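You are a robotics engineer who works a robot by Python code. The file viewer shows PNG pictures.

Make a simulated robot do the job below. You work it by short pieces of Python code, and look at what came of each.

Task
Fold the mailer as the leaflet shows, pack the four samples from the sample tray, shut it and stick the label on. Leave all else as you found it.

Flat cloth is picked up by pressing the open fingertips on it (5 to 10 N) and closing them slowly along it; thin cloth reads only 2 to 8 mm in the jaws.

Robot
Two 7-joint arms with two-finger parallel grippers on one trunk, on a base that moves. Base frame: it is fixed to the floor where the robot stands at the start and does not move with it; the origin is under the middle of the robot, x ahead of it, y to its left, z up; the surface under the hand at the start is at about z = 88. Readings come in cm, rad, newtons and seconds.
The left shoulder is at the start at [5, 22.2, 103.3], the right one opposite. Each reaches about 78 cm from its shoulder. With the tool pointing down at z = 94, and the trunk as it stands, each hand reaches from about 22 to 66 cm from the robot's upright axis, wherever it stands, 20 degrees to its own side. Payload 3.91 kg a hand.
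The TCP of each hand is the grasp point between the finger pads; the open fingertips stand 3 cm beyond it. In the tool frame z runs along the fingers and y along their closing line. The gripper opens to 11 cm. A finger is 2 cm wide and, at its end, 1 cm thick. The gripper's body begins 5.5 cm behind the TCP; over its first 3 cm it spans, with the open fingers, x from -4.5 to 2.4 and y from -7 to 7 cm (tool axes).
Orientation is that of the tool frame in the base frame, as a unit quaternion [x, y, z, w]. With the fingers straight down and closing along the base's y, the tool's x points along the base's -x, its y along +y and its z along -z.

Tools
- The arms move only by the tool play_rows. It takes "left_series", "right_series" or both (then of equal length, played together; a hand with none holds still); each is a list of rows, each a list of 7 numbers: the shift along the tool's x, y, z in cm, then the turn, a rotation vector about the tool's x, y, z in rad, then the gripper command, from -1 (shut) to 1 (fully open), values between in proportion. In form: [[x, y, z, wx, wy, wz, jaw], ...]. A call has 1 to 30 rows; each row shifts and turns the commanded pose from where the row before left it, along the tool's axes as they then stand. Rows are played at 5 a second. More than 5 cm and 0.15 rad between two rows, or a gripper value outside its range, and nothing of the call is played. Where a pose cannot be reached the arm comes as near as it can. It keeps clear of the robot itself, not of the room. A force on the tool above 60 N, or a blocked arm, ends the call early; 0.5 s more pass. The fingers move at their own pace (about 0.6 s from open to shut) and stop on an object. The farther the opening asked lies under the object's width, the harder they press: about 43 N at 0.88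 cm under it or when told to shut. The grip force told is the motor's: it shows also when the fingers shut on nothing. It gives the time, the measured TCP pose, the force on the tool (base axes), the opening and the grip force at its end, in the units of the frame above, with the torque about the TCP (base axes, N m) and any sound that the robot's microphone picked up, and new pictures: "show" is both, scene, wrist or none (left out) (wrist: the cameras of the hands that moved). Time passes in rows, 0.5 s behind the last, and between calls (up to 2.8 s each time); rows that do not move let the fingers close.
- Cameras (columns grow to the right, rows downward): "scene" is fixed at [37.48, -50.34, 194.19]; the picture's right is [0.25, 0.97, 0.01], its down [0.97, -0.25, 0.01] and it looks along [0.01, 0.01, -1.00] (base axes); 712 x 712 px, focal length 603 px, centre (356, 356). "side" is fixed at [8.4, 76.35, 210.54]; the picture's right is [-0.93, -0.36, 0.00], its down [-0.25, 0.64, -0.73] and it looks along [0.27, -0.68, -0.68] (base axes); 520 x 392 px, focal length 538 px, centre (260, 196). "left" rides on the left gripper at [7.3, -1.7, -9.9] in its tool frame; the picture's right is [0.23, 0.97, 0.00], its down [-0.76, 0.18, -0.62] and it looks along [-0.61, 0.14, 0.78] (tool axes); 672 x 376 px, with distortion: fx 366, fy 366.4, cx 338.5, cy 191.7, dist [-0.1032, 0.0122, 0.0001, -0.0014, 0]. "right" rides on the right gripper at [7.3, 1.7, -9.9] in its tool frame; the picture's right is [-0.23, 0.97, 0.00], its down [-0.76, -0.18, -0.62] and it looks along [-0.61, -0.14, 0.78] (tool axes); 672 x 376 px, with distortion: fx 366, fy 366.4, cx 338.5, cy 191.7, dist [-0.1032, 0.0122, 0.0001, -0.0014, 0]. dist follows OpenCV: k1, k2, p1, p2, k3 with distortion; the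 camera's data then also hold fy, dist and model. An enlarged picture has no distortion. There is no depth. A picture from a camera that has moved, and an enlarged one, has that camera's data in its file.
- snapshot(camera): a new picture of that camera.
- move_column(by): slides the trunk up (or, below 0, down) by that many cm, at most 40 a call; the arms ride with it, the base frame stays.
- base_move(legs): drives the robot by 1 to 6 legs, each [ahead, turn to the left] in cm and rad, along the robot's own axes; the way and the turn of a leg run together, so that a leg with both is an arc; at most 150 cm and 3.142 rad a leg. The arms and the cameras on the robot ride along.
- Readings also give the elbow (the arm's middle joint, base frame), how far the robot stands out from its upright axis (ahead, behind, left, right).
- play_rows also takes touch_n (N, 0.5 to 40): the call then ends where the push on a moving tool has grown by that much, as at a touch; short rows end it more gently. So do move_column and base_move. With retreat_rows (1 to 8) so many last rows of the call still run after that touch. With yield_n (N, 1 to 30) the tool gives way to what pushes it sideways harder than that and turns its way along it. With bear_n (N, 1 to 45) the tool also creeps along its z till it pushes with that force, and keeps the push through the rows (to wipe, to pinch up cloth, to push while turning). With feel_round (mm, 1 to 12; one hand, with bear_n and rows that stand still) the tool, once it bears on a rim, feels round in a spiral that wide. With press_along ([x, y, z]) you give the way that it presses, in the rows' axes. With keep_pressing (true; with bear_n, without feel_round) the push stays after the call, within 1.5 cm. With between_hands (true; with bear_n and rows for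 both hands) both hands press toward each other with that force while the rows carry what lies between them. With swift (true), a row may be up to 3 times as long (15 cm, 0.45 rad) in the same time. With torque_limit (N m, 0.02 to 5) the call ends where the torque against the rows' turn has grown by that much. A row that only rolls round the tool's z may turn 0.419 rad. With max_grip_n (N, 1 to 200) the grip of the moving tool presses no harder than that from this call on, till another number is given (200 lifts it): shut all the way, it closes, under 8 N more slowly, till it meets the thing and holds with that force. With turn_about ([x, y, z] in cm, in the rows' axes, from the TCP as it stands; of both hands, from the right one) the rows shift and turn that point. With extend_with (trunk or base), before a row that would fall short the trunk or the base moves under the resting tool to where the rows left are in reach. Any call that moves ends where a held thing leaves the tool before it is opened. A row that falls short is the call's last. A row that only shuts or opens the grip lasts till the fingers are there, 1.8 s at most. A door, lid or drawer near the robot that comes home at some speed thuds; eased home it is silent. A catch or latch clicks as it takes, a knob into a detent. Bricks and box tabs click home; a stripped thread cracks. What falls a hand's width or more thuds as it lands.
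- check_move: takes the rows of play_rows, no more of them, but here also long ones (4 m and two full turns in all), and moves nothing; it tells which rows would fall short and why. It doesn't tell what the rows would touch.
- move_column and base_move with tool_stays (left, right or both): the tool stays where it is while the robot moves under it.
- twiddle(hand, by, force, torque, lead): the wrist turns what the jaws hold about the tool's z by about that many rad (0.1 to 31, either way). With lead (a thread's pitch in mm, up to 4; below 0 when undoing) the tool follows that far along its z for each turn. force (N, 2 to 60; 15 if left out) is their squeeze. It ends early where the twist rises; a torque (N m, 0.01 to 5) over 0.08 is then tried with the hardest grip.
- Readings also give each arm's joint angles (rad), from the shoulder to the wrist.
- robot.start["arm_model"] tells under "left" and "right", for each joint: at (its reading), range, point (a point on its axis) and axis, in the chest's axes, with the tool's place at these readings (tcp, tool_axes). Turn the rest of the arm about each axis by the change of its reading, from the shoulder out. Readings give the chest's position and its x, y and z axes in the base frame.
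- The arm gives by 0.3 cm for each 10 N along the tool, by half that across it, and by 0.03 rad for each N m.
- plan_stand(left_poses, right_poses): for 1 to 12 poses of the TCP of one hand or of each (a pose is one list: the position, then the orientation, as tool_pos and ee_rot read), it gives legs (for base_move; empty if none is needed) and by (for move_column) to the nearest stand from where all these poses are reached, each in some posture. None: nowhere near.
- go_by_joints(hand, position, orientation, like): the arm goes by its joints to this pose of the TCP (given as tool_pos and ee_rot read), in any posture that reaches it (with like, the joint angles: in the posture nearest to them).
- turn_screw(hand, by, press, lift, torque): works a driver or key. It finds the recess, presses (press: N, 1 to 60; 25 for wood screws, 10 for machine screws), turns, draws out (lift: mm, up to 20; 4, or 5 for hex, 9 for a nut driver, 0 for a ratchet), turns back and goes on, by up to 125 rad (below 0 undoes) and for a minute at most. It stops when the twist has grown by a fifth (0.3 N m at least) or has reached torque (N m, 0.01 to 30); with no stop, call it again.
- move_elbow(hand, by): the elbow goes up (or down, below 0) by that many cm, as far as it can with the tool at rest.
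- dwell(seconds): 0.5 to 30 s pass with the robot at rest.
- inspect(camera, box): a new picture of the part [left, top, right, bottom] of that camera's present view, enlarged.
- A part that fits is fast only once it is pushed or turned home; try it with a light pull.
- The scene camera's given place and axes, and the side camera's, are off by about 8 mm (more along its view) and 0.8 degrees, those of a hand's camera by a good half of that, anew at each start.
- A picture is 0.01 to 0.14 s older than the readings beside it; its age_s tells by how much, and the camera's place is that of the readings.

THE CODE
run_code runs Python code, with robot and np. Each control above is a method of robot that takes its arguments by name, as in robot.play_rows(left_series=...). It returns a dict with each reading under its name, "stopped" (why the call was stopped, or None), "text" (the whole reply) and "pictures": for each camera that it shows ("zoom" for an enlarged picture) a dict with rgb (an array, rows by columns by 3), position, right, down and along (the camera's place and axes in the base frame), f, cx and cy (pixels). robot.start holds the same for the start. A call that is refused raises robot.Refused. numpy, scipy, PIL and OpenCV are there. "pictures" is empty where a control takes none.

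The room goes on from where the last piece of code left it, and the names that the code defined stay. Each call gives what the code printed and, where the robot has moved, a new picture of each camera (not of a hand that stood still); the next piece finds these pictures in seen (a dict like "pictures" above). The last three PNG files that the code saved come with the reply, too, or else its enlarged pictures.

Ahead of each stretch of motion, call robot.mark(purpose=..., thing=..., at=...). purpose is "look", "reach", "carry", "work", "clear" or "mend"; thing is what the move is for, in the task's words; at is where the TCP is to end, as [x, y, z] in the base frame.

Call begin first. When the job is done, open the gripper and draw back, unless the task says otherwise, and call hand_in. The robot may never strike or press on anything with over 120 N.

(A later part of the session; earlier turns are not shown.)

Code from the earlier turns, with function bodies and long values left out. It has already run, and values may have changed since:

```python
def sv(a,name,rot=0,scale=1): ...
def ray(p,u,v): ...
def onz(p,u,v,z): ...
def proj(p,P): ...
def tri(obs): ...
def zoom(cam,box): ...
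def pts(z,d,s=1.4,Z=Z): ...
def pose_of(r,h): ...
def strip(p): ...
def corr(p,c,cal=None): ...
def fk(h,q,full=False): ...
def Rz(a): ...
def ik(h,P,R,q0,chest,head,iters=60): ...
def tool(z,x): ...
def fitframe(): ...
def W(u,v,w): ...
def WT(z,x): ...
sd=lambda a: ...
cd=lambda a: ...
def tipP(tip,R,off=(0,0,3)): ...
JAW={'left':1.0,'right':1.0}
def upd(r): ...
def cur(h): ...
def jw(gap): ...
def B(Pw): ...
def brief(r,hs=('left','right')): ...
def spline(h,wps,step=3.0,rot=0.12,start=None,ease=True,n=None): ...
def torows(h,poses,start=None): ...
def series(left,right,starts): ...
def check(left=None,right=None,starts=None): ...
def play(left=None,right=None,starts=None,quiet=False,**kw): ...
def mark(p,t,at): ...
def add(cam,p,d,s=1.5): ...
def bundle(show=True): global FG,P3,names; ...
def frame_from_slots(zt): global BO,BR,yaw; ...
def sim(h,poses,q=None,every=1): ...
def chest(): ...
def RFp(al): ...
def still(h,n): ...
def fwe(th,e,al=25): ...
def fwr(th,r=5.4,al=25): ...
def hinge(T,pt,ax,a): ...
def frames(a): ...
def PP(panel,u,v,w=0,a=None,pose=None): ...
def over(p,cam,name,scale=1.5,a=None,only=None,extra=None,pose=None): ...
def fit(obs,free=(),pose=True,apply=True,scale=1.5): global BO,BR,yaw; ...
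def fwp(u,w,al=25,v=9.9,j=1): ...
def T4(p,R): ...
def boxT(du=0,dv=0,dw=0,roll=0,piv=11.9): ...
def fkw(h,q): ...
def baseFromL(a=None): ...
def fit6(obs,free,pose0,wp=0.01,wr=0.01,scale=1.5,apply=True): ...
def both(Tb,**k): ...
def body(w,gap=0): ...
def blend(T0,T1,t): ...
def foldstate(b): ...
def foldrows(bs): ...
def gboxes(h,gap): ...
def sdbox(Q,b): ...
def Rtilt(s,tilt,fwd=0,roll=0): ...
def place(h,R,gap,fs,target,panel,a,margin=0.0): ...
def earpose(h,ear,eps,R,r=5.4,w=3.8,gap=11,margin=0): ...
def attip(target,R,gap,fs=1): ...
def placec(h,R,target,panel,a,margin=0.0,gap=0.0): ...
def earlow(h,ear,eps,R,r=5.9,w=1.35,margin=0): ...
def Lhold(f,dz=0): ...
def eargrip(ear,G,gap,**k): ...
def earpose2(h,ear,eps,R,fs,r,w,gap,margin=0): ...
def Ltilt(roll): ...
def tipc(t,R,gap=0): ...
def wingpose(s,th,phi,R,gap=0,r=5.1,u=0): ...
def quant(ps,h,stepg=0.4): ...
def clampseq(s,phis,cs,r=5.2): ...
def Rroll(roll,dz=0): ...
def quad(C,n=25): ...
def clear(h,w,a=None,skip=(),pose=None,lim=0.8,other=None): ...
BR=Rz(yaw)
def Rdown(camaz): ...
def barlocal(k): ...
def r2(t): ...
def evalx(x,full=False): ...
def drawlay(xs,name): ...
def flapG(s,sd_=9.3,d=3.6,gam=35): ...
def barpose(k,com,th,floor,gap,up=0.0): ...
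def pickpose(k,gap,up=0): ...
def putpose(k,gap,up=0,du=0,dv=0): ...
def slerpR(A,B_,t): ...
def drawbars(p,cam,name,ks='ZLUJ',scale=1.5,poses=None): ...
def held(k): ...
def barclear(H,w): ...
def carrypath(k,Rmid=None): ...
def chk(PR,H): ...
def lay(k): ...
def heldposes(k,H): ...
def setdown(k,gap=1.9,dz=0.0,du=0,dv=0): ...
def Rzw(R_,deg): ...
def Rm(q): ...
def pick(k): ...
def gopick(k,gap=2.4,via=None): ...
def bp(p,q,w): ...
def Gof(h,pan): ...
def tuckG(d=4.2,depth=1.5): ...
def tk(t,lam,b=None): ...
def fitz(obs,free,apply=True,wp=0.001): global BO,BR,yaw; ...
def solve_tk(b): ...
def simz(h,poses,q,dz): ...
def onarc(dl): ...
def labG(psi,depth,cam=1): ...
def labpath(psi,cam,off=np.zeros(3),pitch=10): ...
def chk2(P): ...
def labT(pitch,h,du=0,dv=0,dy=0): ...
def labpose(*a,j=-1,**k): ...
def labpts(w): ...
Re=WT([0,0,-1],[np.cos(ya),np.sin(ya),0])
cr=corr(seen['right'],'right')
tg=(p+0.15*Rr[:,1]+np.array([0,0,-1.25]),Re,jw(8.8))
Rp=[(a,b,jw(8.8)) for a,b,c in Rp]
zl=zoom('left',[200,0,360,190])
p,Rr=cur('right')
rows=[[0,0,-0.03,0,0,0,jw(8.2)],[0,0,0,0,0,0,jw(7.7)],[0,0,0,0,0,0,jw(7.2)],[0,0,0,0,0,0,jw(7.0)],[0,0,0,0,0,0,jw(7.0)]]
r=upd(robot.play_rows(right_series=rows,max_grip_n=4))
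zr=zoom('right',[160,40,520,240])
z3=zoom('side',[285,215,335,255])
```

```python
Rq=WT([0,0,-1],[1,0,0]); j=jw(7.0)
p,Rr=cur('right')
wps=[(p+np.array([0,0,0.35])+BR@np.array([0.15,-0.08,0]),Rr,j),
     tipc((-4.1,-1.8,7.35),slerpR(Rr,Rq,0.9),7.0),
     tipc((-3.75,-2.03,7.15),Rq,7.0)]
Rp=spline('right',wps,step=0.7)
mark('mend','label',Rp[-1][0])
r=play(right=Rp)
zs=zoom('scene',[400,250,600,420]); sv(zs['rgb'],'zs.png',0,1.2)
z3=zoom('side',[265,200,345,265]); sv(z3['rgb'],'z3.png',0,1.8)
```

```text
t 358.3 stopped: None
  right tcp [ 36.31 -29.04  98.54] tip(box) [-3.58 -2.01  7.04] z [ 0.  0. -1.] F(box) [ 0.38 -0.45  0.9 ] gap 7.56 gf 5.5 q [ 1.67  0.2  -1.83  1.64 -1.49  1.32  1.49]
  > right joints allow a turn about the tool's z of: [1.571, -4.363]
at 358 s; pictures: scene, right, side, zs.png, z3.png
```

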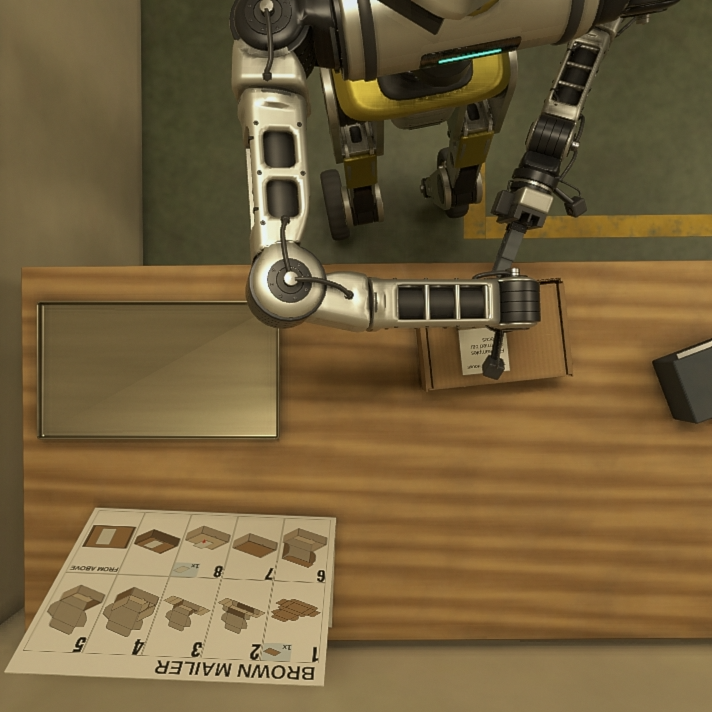

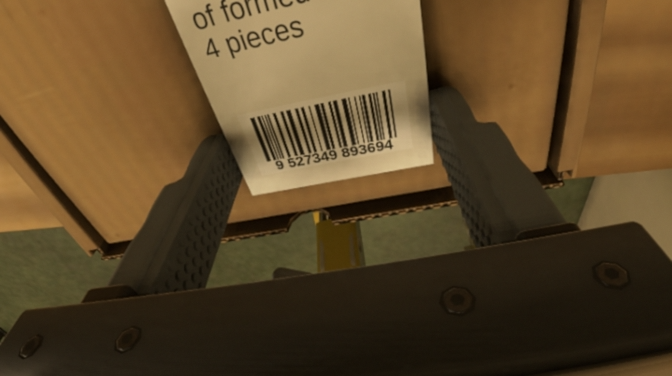

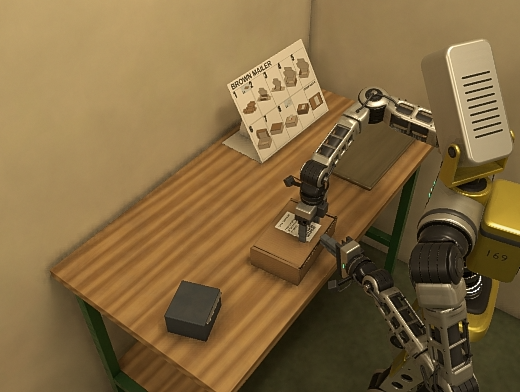

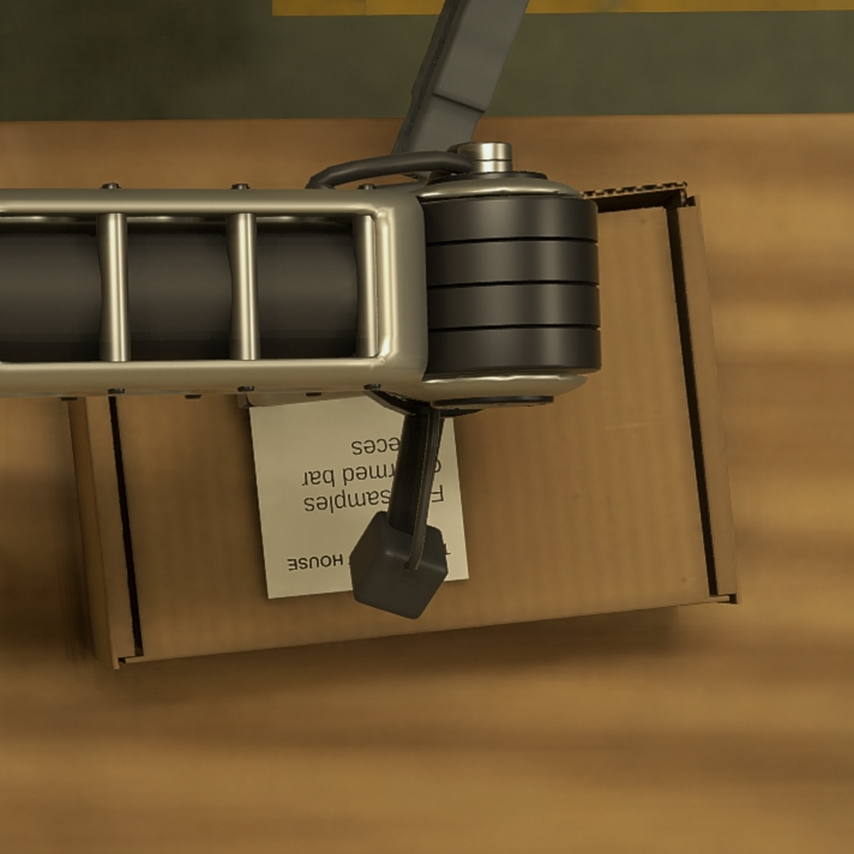

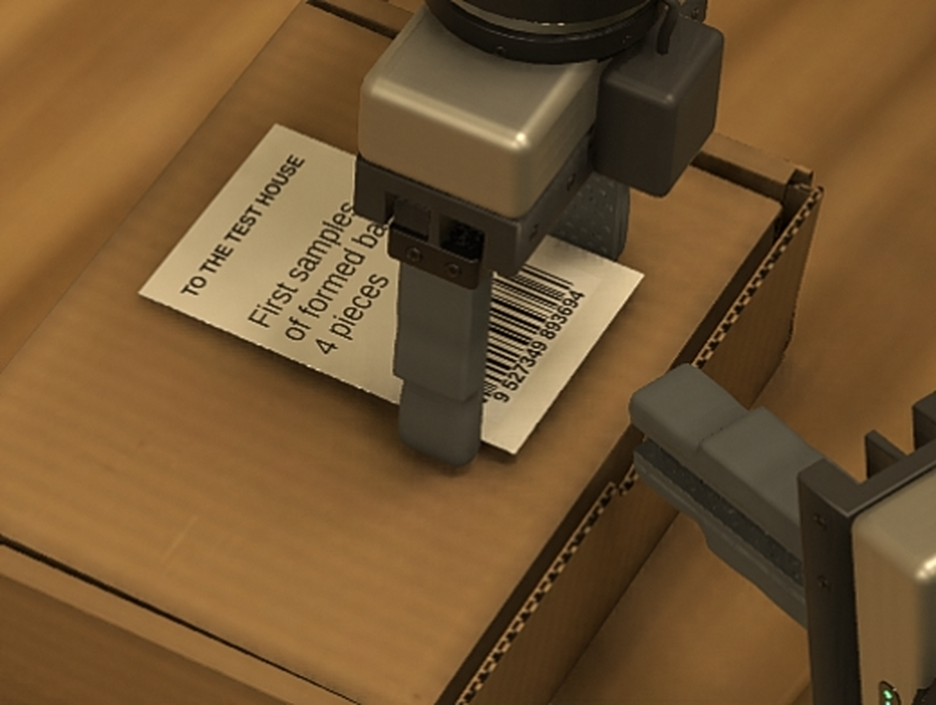

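```python
cs=corr(zs,'scene')
for q in ((269,598),(468,578)): print('far',B(onz(cs,q[0]/1.2,q[1]/1.2,88.5+7.5)))
for q in ((250,408),(455,420)): print('side',B(onz(cs,q[0]/1.2,q[1]/1.2,88.5+7.55)))
for q in ((143,655),(712,595)): print('lid back',B(onz(cs,q[0]/1.2,q[1]/1.2,88.5+7.3)))
for q in ((118,666),(738,603)): print('box back',B(onz(cs,q[0]/1.2,q[1]/1.2,88.5+7.3)))
cr=corr(seen['right'],'right')
for q in ((251,196),(433,163)): print('near',B(onz(cr,q[0],q[1],88.5+7.65)))
for q in ((103,245),(548,171)): print('lid front',B(onz(cr,q[0],q[1],88.5+6.9)))
```

```text
far [ 5.71 -5.85  7.5 ]
far [5.73 1.71 7.5 ]
side [-1.53 -5.84  7.55]
side [-0.28  1.83  7.55]
lid back [  7.39 -10.8    7.3 ]
lid back [ 7.32 10.89  7.3 ]
box back [  7.71 -11.79   7.3 ]
box back [ 7.72 11.84  7.3 ]
near [-5.88  1.95  7.65]
near [-5.81 -5.76  7.65]
lid front [-7.94 11.51  6.9 ]
lid front [ -7.84 -10.93   6.9 ]
at 358 s; pictures: none, as the robot has not moved
```

```python
p,Rr=cur('right')
dz=np.array([0,0,1.0])
Rp=[(p-0.08*dz,Rq,jw(7.0)),(p-0.17*dz,Rq,jw(7.0)),(p-0.17*dz,Rq,jw(8.3)),(p-0.17*dz,Rq,jw(8.9)),(p-0.1*dz,Rq,jw(9.0))]
JAW['right']=jw(9.0)
Rp+=spline('right',[(p+1.0*dz+BR@np.array([0.4,0,0]),Rq,jw(9.0)),tipc((-1.6,-2.05,9.0),Rq,5.0),tipc((0,-2.05,8.3),Rq,0)],start=(p-0.1*dz,Rq),step=0.9)
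mark('reach','label',Rp[-1][0])
r=play(right=Rp,max_grip_n=30)
zs=zoom('scene',[400,250,600,420]); sv(zs['rgb'],'zs.png',0,1.2)
z3=zoom('side',[265,200,345,265]); sv(z3['rgb'],'z3.png',0,1.8)
```

```text
t 361.6 stopped: None
  right tcp [ 39.67 -29.61  99.49] tip(box) [-0.19 -2.06  7.99] z [-0. -0. -1.] F(box) [ 0.81  0.03 -1.1 ] gap 4.04 gf 0.1 q [ 1.67  0.18 -1.81  1.49 -1.46  1.36  1.36]
  > right joints allow a turn about the tool's z of: [1.571, -4.363]
at 362 s; pictures: scene, right, side, zs.png, z3.png
```

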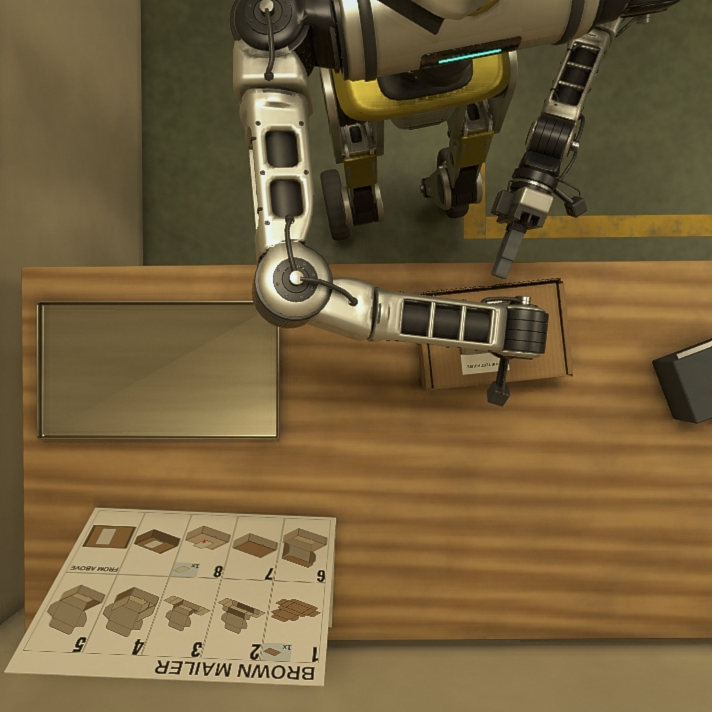

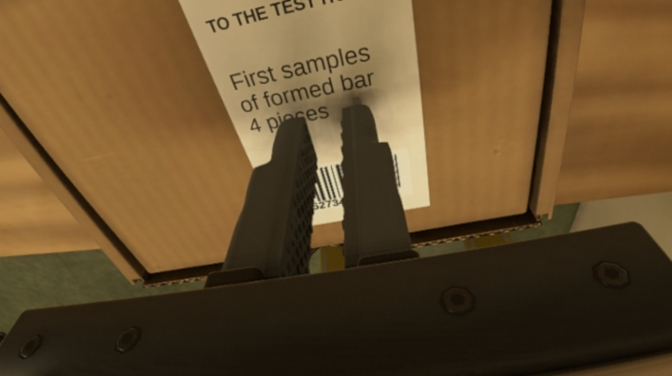

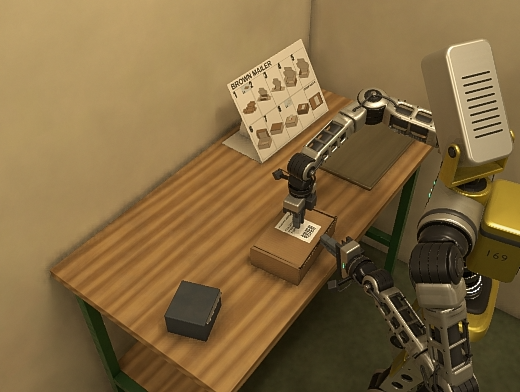

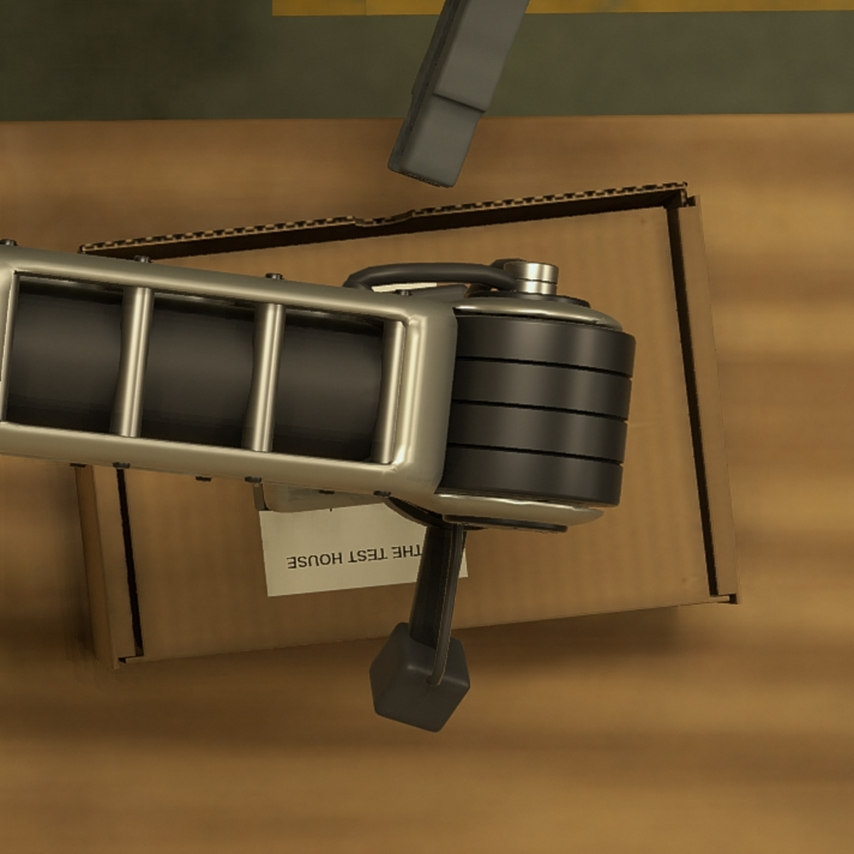

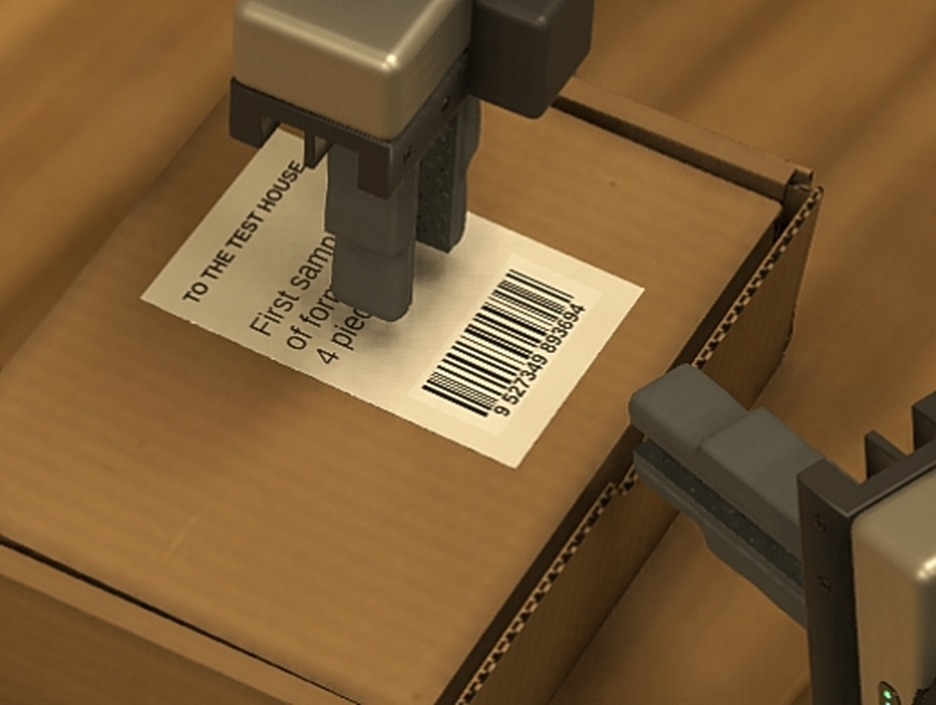

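```python
p,Rr=cur('right')
mark('work','label',p-1.2*dz)
Rp=spline('right',[(p-1.6*dz,Rq,-1)],n=8,ease=False); Rp=[(a,b,-1) for a,b,c in Rp]
r=play(right=Rp,touch_n=5)
r=upd(robot.play_rows(right_series=[[0,0,0,0,0,0,-1]]*9,bear_n=10)); brief(r,['right'])
z3=zoom('side',[265,200,345,265]); sv(z3['rgb'],'z3.png',0,1.8)
zl=zoom('left',[200,0,360,190]); sv(zl['rgb'],'zl.png',0,1.8)
```

```text
t 364.8 stopped: stopped in row 8 (right hand): the force on the tool changed by as much as was asked; the commanded pose now lies on the row's line, as far along as the tool got
  right tcp [ 39.73 -29.61  98.39] tip(box) [-0.12 -2.03  6.89] z [-0.  0. -1.] F(box) [-0.28 -0.15  0.7 ] gap 0.0 gf 14.9 q [ 1.65  0.18 -1.82  1.49 -1.47  1.34  1.36]
  > right joints allow a turn about the tool's z of: [1.571, -4.363]
  > stopped in row 8 (right hand): the force on the tool changed by as much as was asked; the commanded pose now lies on the row's line, as far along as the tool got
t 366.8 stopped: None
  right tcp [ 39.72 -29.61  98.36] tip(box) [-0.12 -2.03  6.86] z [ 0.  0. -1.] F(box) [-0.93 -1.16 10.5 ] gap 0.0 gf 14.7 q [ 1.64  0.18 -1.82  1.49 -1.48  1.33  1.37]
  > right joints allow a turn about the tool's z of: [1.571, -4.363]
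at 367 s; pictures: scene, right, side, z3.png, zl.png
```

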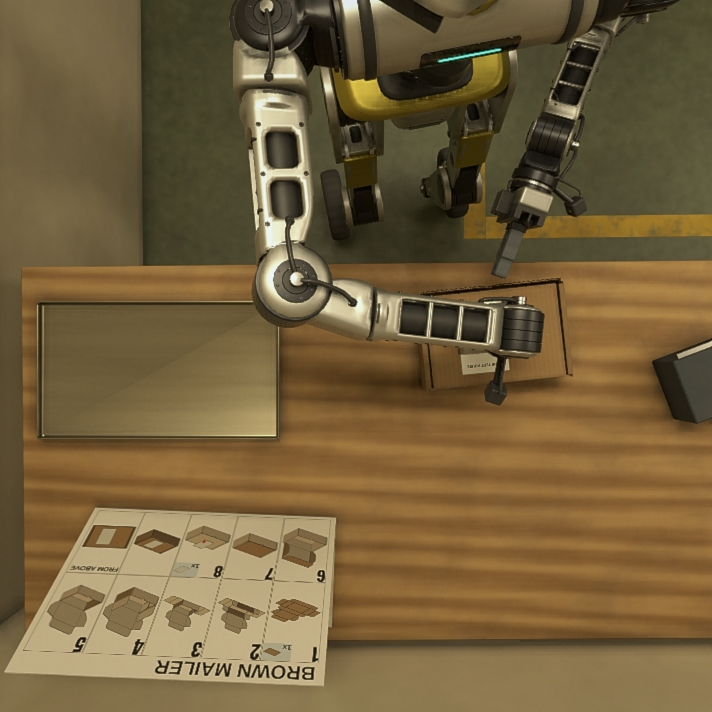

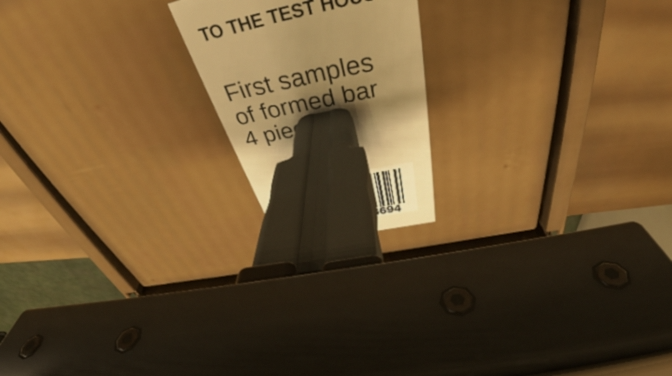

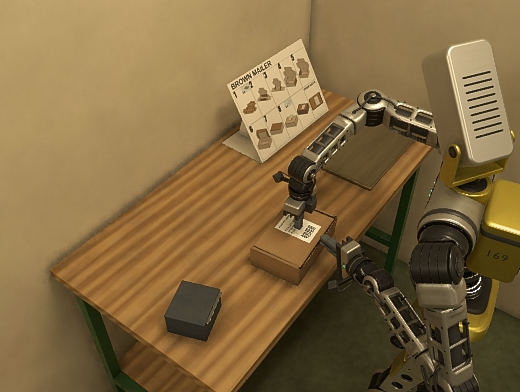

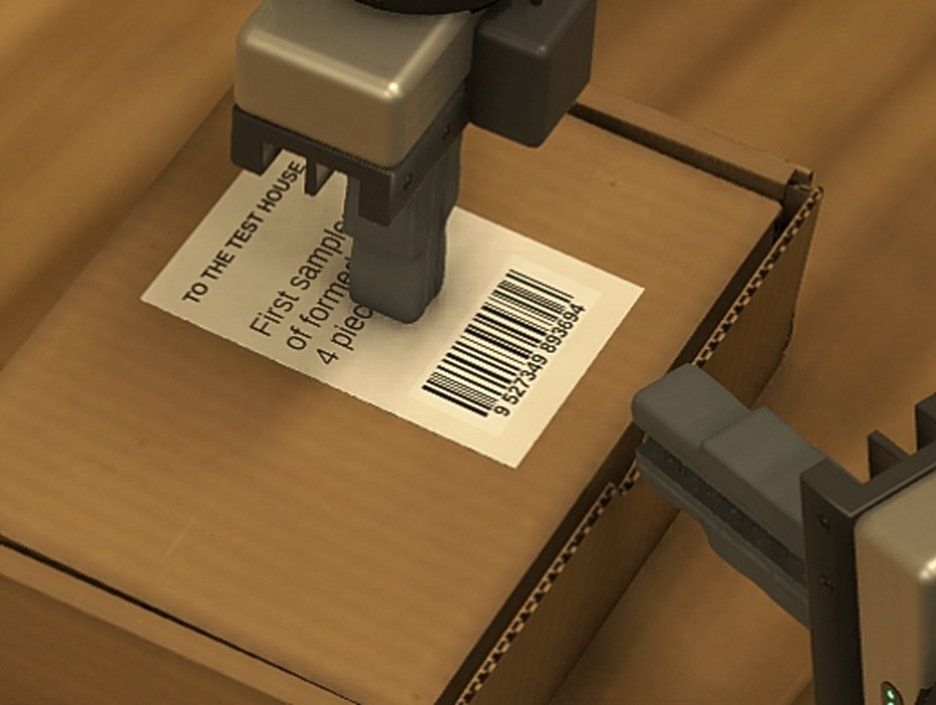

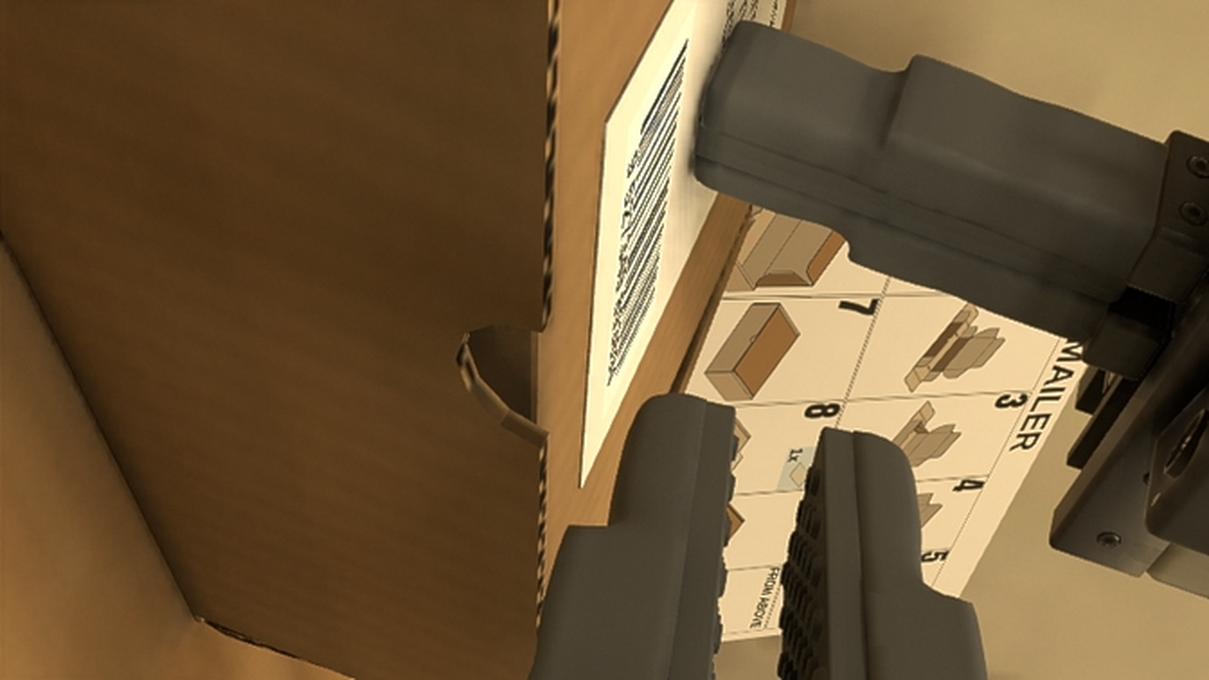

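```python
z0=zoom('side',[265,200,345,265])
p,Rr=cur('right')
mark('work','label',p+BR@np.array([0.9,0,0]))
r=upd(robot.play_rows(right_series=[[0.15,0,0,0,0,0,-1]]+[[0.25,0,0,0,0,0,-1]]*3,bear_n=7)); brief(r,['right'])
z3=zoom('side',[265,200,345,265]); sv(z3['rgb'],'z3.png',0,1.8)
d=np.abs(z3['rgb'].astype(int)-z0['rgb'].astype(int)).max(2); sv(np.clip(d*3,0,255).astype(np.uint8)[...,None].repeat(3,2),'diff.png',0,1.8)
```

```text
t 367.9 stopped: None
  right tcp [ 40.48 -29.7   98.43] tip(box) [ 0.63 -1.99  6.93] z [-0.    0.01 -1.  ] F(box) [-3.19 -0.31  6.3 ] gap 0.0 gf 14.5 q [ 1.64  0.17 -1.82  1.45 -1.47  1.34  1.33]
  > right joints allow a turn about the tool's z of: [1.92, -4.189]
at 368 s; pictures: scene, right, side, z3.png, diff.png
```

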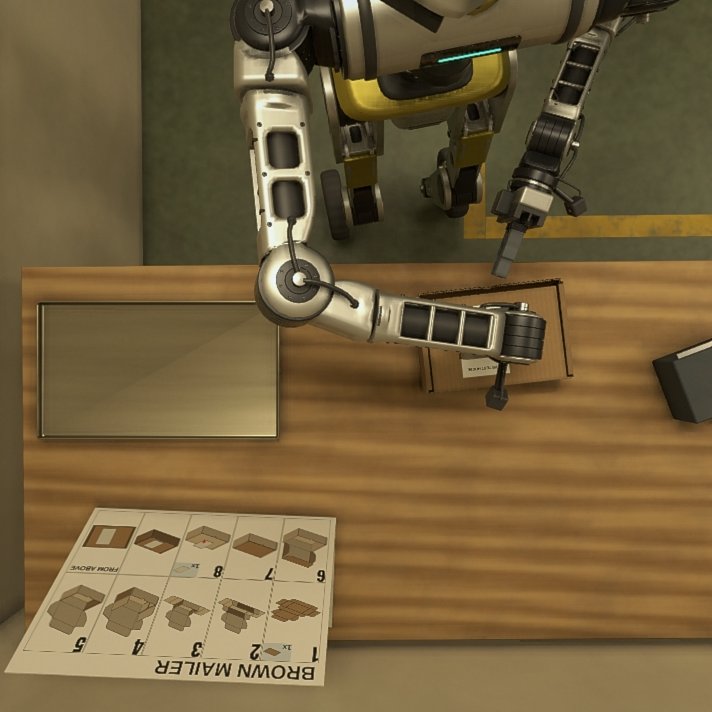

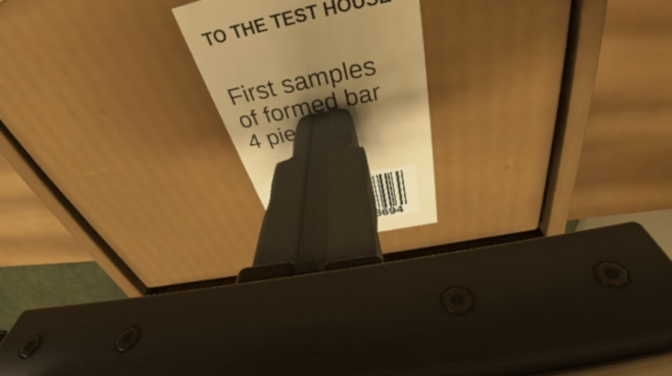

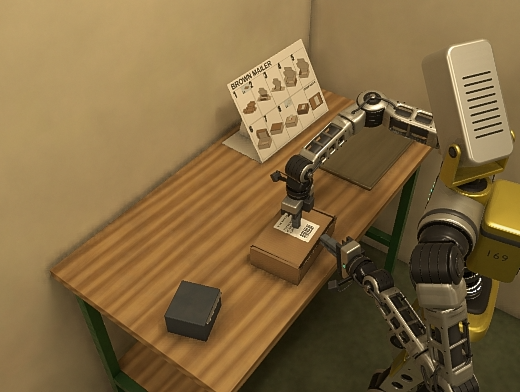

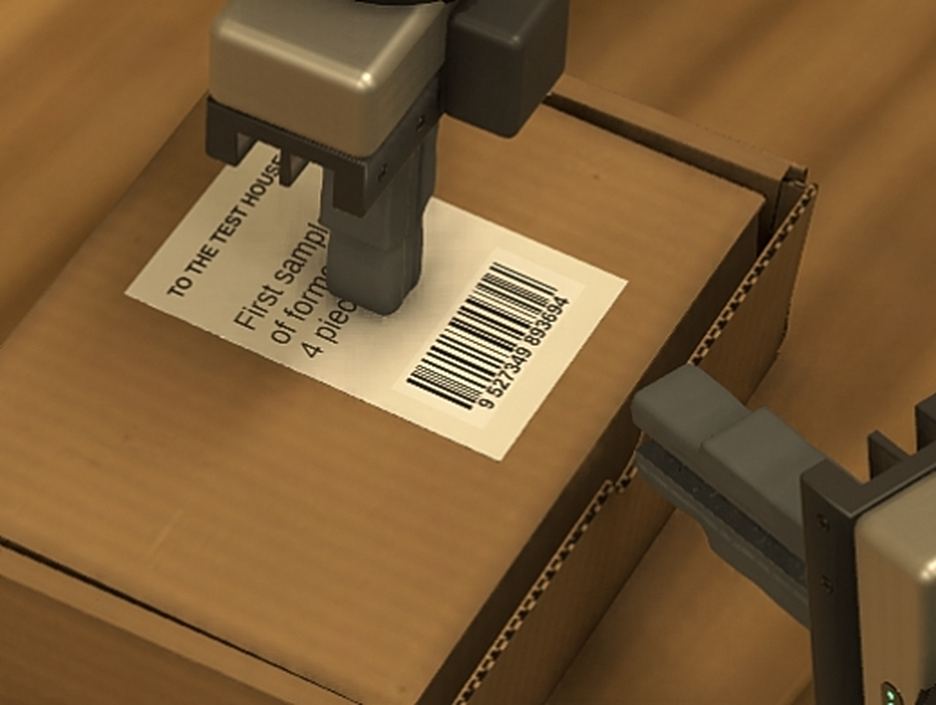

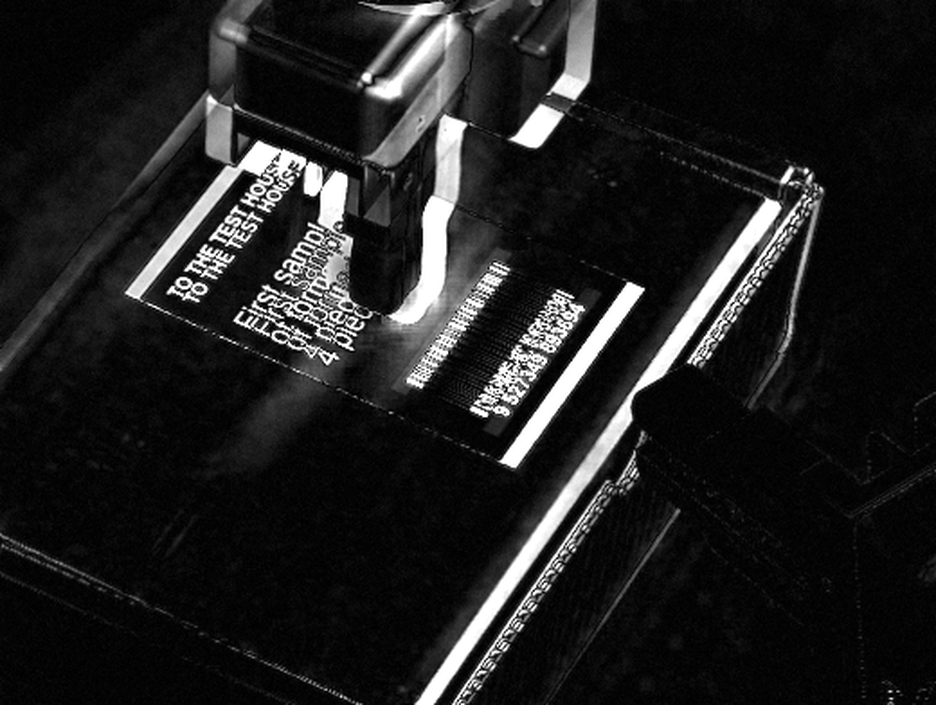

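```python
zs=zoom('scene',[400,250,600,420]); sv(zs['rgb'],'zs.png',0,1.4)
z4=zoom('side',[240,195,350,290]); sv(z4['rgb'],'z4.png',0,2.0)
```

```text
at 368 s; pictures: zs.png, z4.png
```

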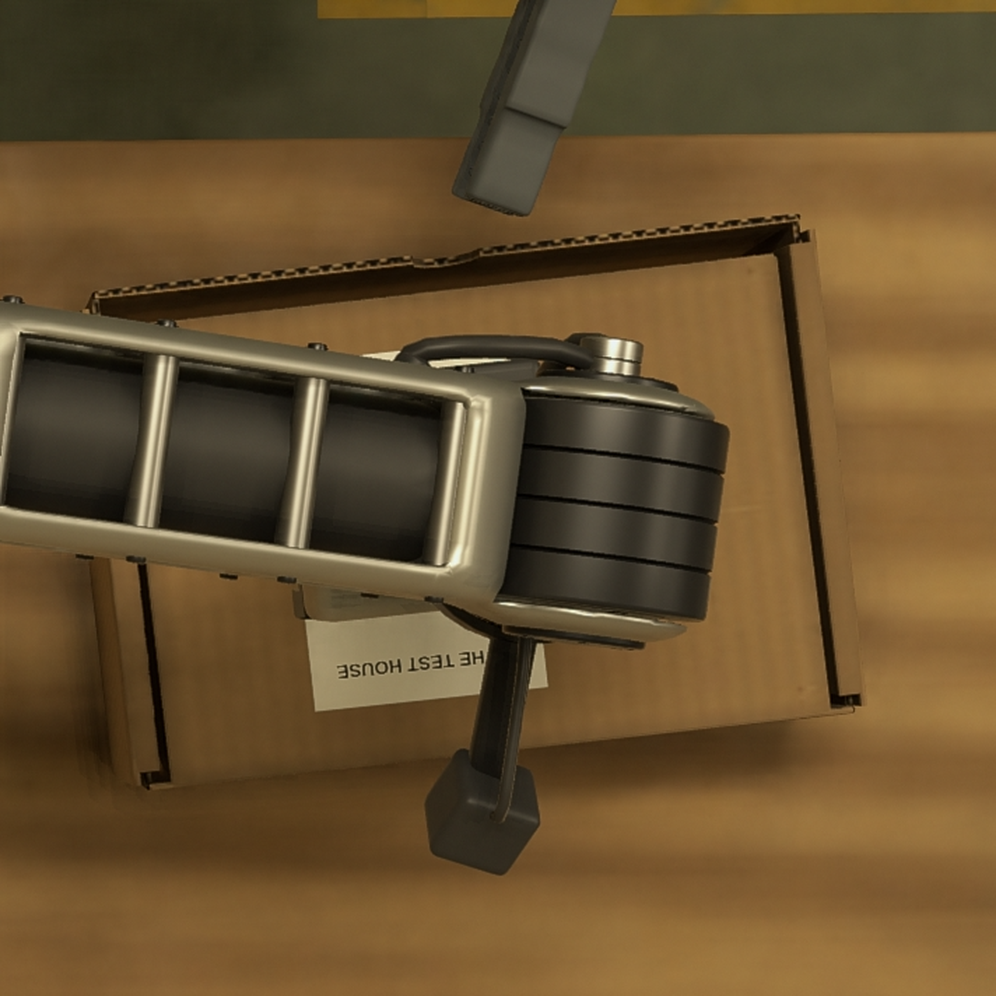

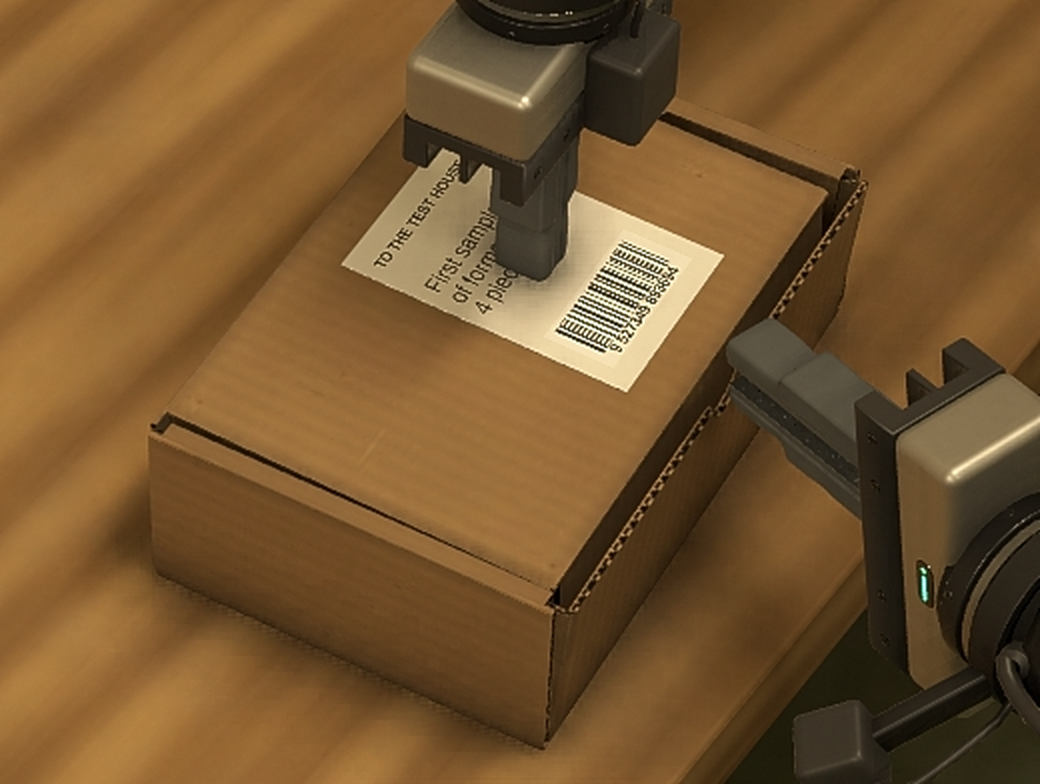

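```python
p,Rr=cur('right')
mark('work','label',p+BR@np.array([-1.1,0,0]))
r=upd(robot.play_rows(right_series=[[-0.15,0,0,0,0,0,-1]]+[[-0.25,0,0,0,0,0,-1]]*4,bear_n=7)); brief(r,['right'])
z5=zoom('side',[265,200,345,265]); 
zs=zoom('scene',[400,250,600,420]); sv(zs['rgb'],'zs.png',0,1.4)
sv(z5['rgb'],'z3.png',0,1.8)
d=np.abs(z5['rgb'].astype(int)-z0['rgb'].astype(int)).max(2); sv(np.clip(d*3,0,255).astype(np.uint8)[...,None].repeat(3,2),'diff.png',0,1.8)
```

```text
t 369.3 stopped: None
  right tcp [ 39.76 -29.55  98.5 ] tip(box) [-0.06 -1.96  7.  ] z [ 0.01  0.   -1.  ] F(box) [ 4.27 -0.12  7.  ] gap 0.0 gf 14.1 q [ 1.65  0.18 -1.82  1.49 -1.49  1.33  1.37]
  > right joints allow a turn about the tool's z of: [1.571, -4.363]
at 369 s; pictures: scene, right, side, zs.png, z3.png, diff.png
```

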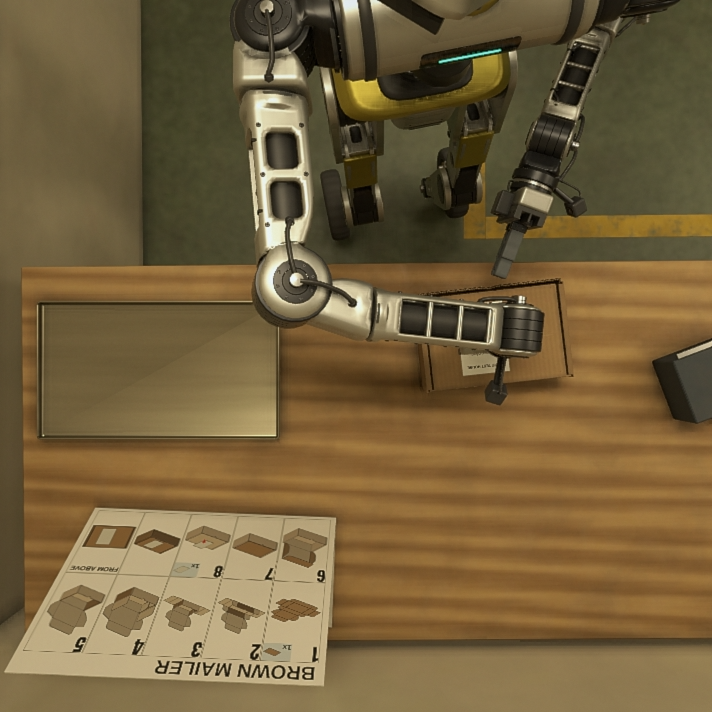

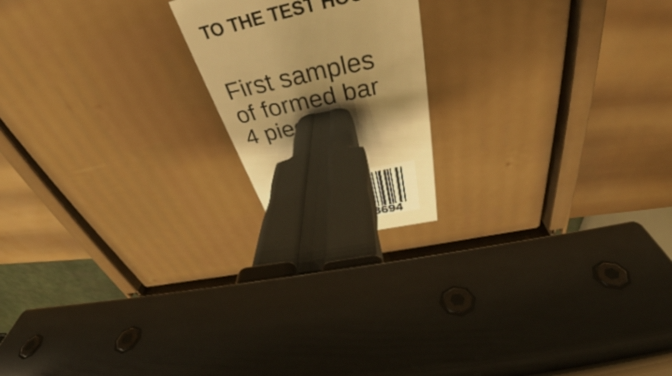

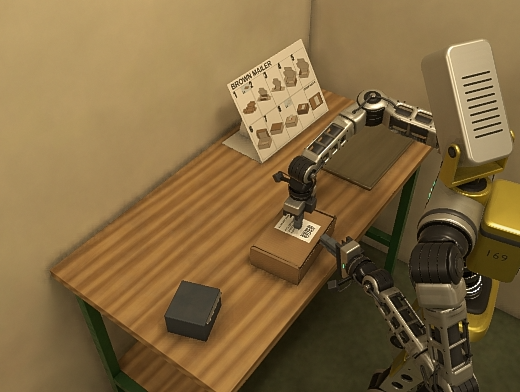

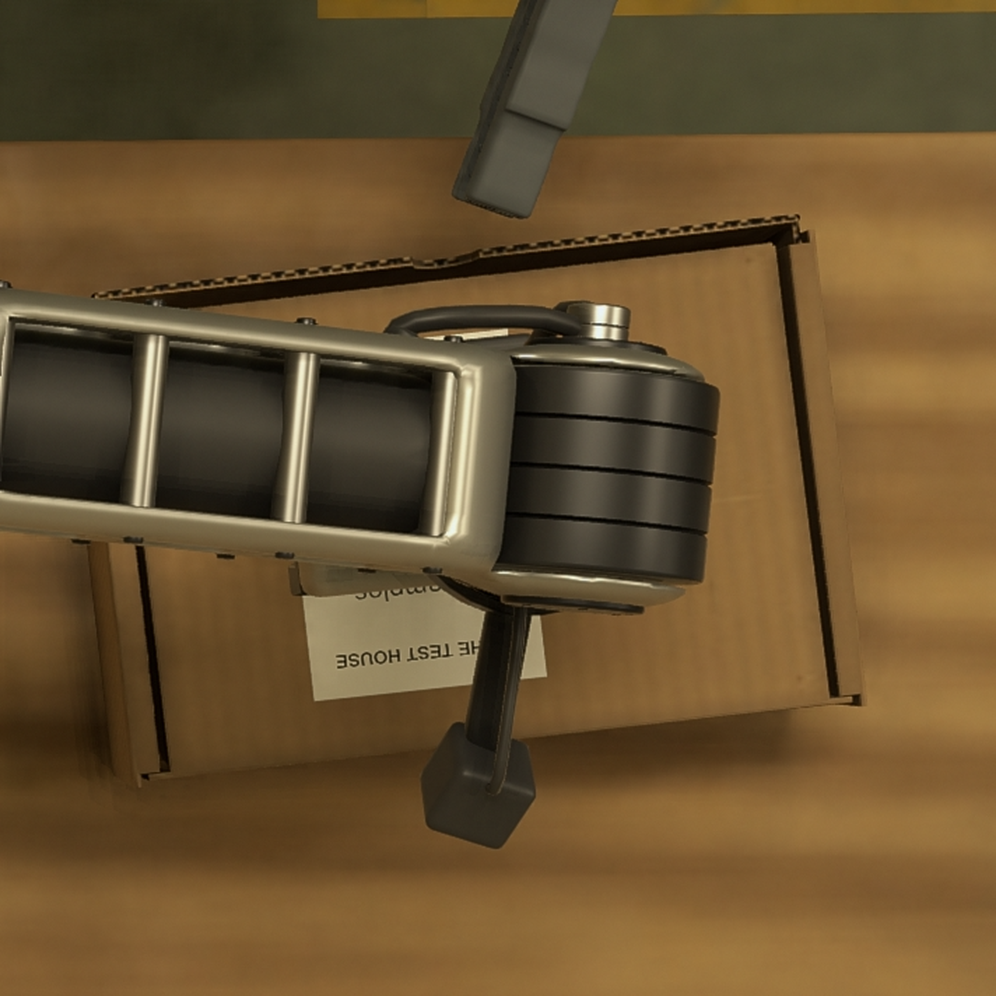

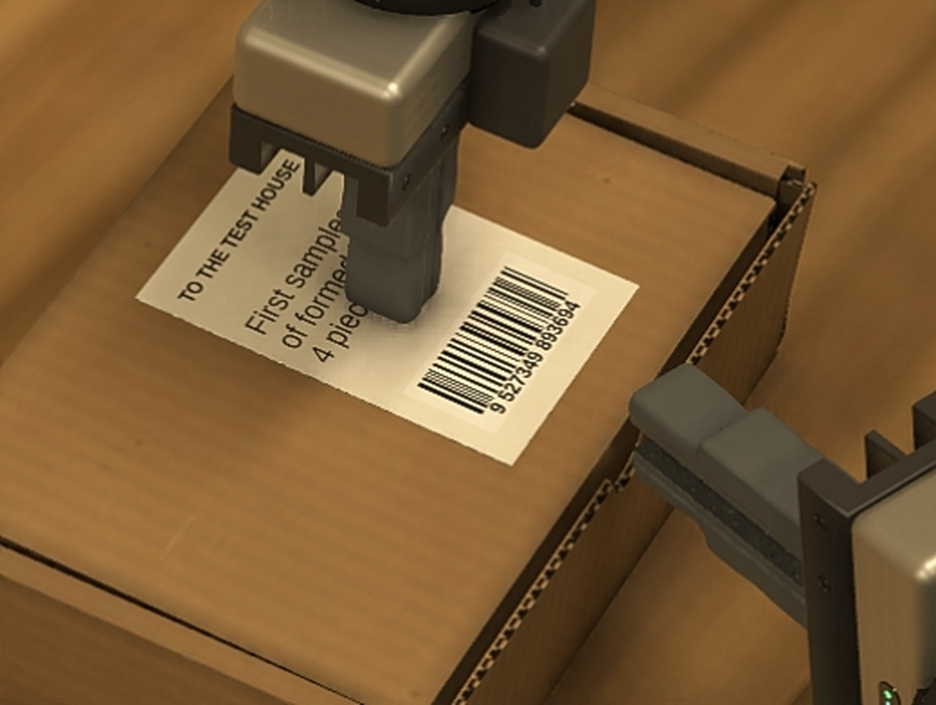

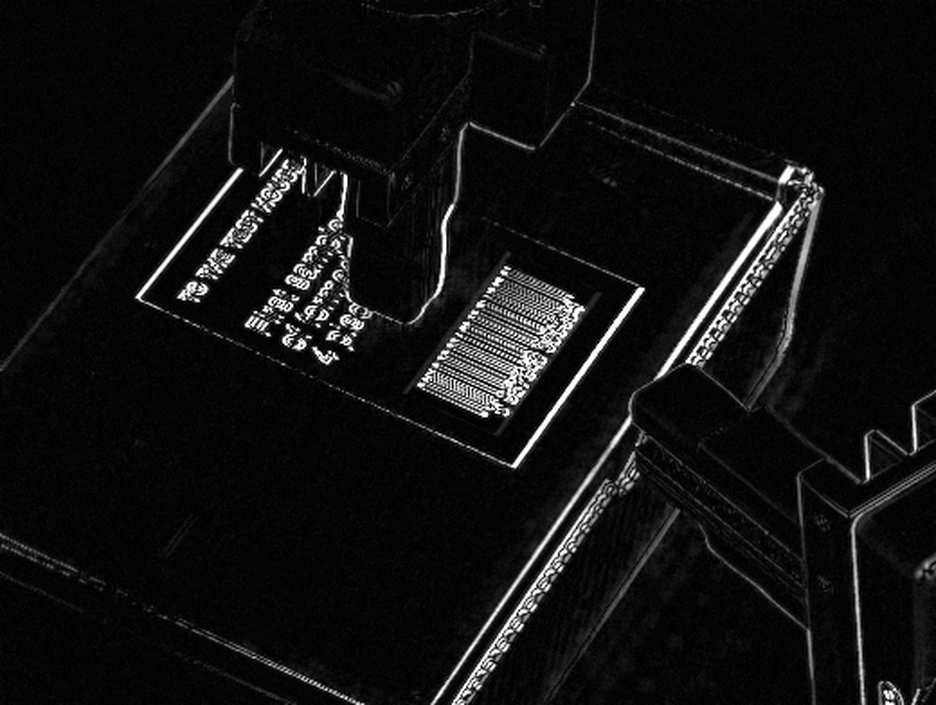

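```python
p,Rr=cur('right')
mark('work','label',p+BR@np.array([-1.8,0,0]))
rows=[[-0.1,0,-0.05,0,0,0,-1]]+[[-0.35,0,0,0,0,0,-1]]*5
r=upd(robot.play_rows(right_series=rows,bear_n=4)); brief(r,['right'])
z6=zoom('side',[265,200,345,265]); 
sv(z6['rgb'],'z3.png',0,1.8)
d=np.abs(z6['rgb'].astype(int)-z5['rgb'].astype(int)).max(2); sv(np.clip(d*3,0,255).astype(np.uint8)[...,None].repeat(3,2),'diff.png',0,1.8)
```

```text
t 370.9 stopped: None
  right tcp [ 37.75 -29.28  98.41] tip(box) [-2.11 -2.01  6.91] z [ 0.  0. -1.] F(box) [ 2.05 -0.78  5.3 ] gap 0.0 gf 14.4 q [ 1.65  0.2  -1.83  1.57 -1.49  1.33  1.44]
  > right joints allow a turn about the tool's z of: [1.571, -4.363]
at 371 s; pictures: scene, right, side, z3.png, diff.png
```

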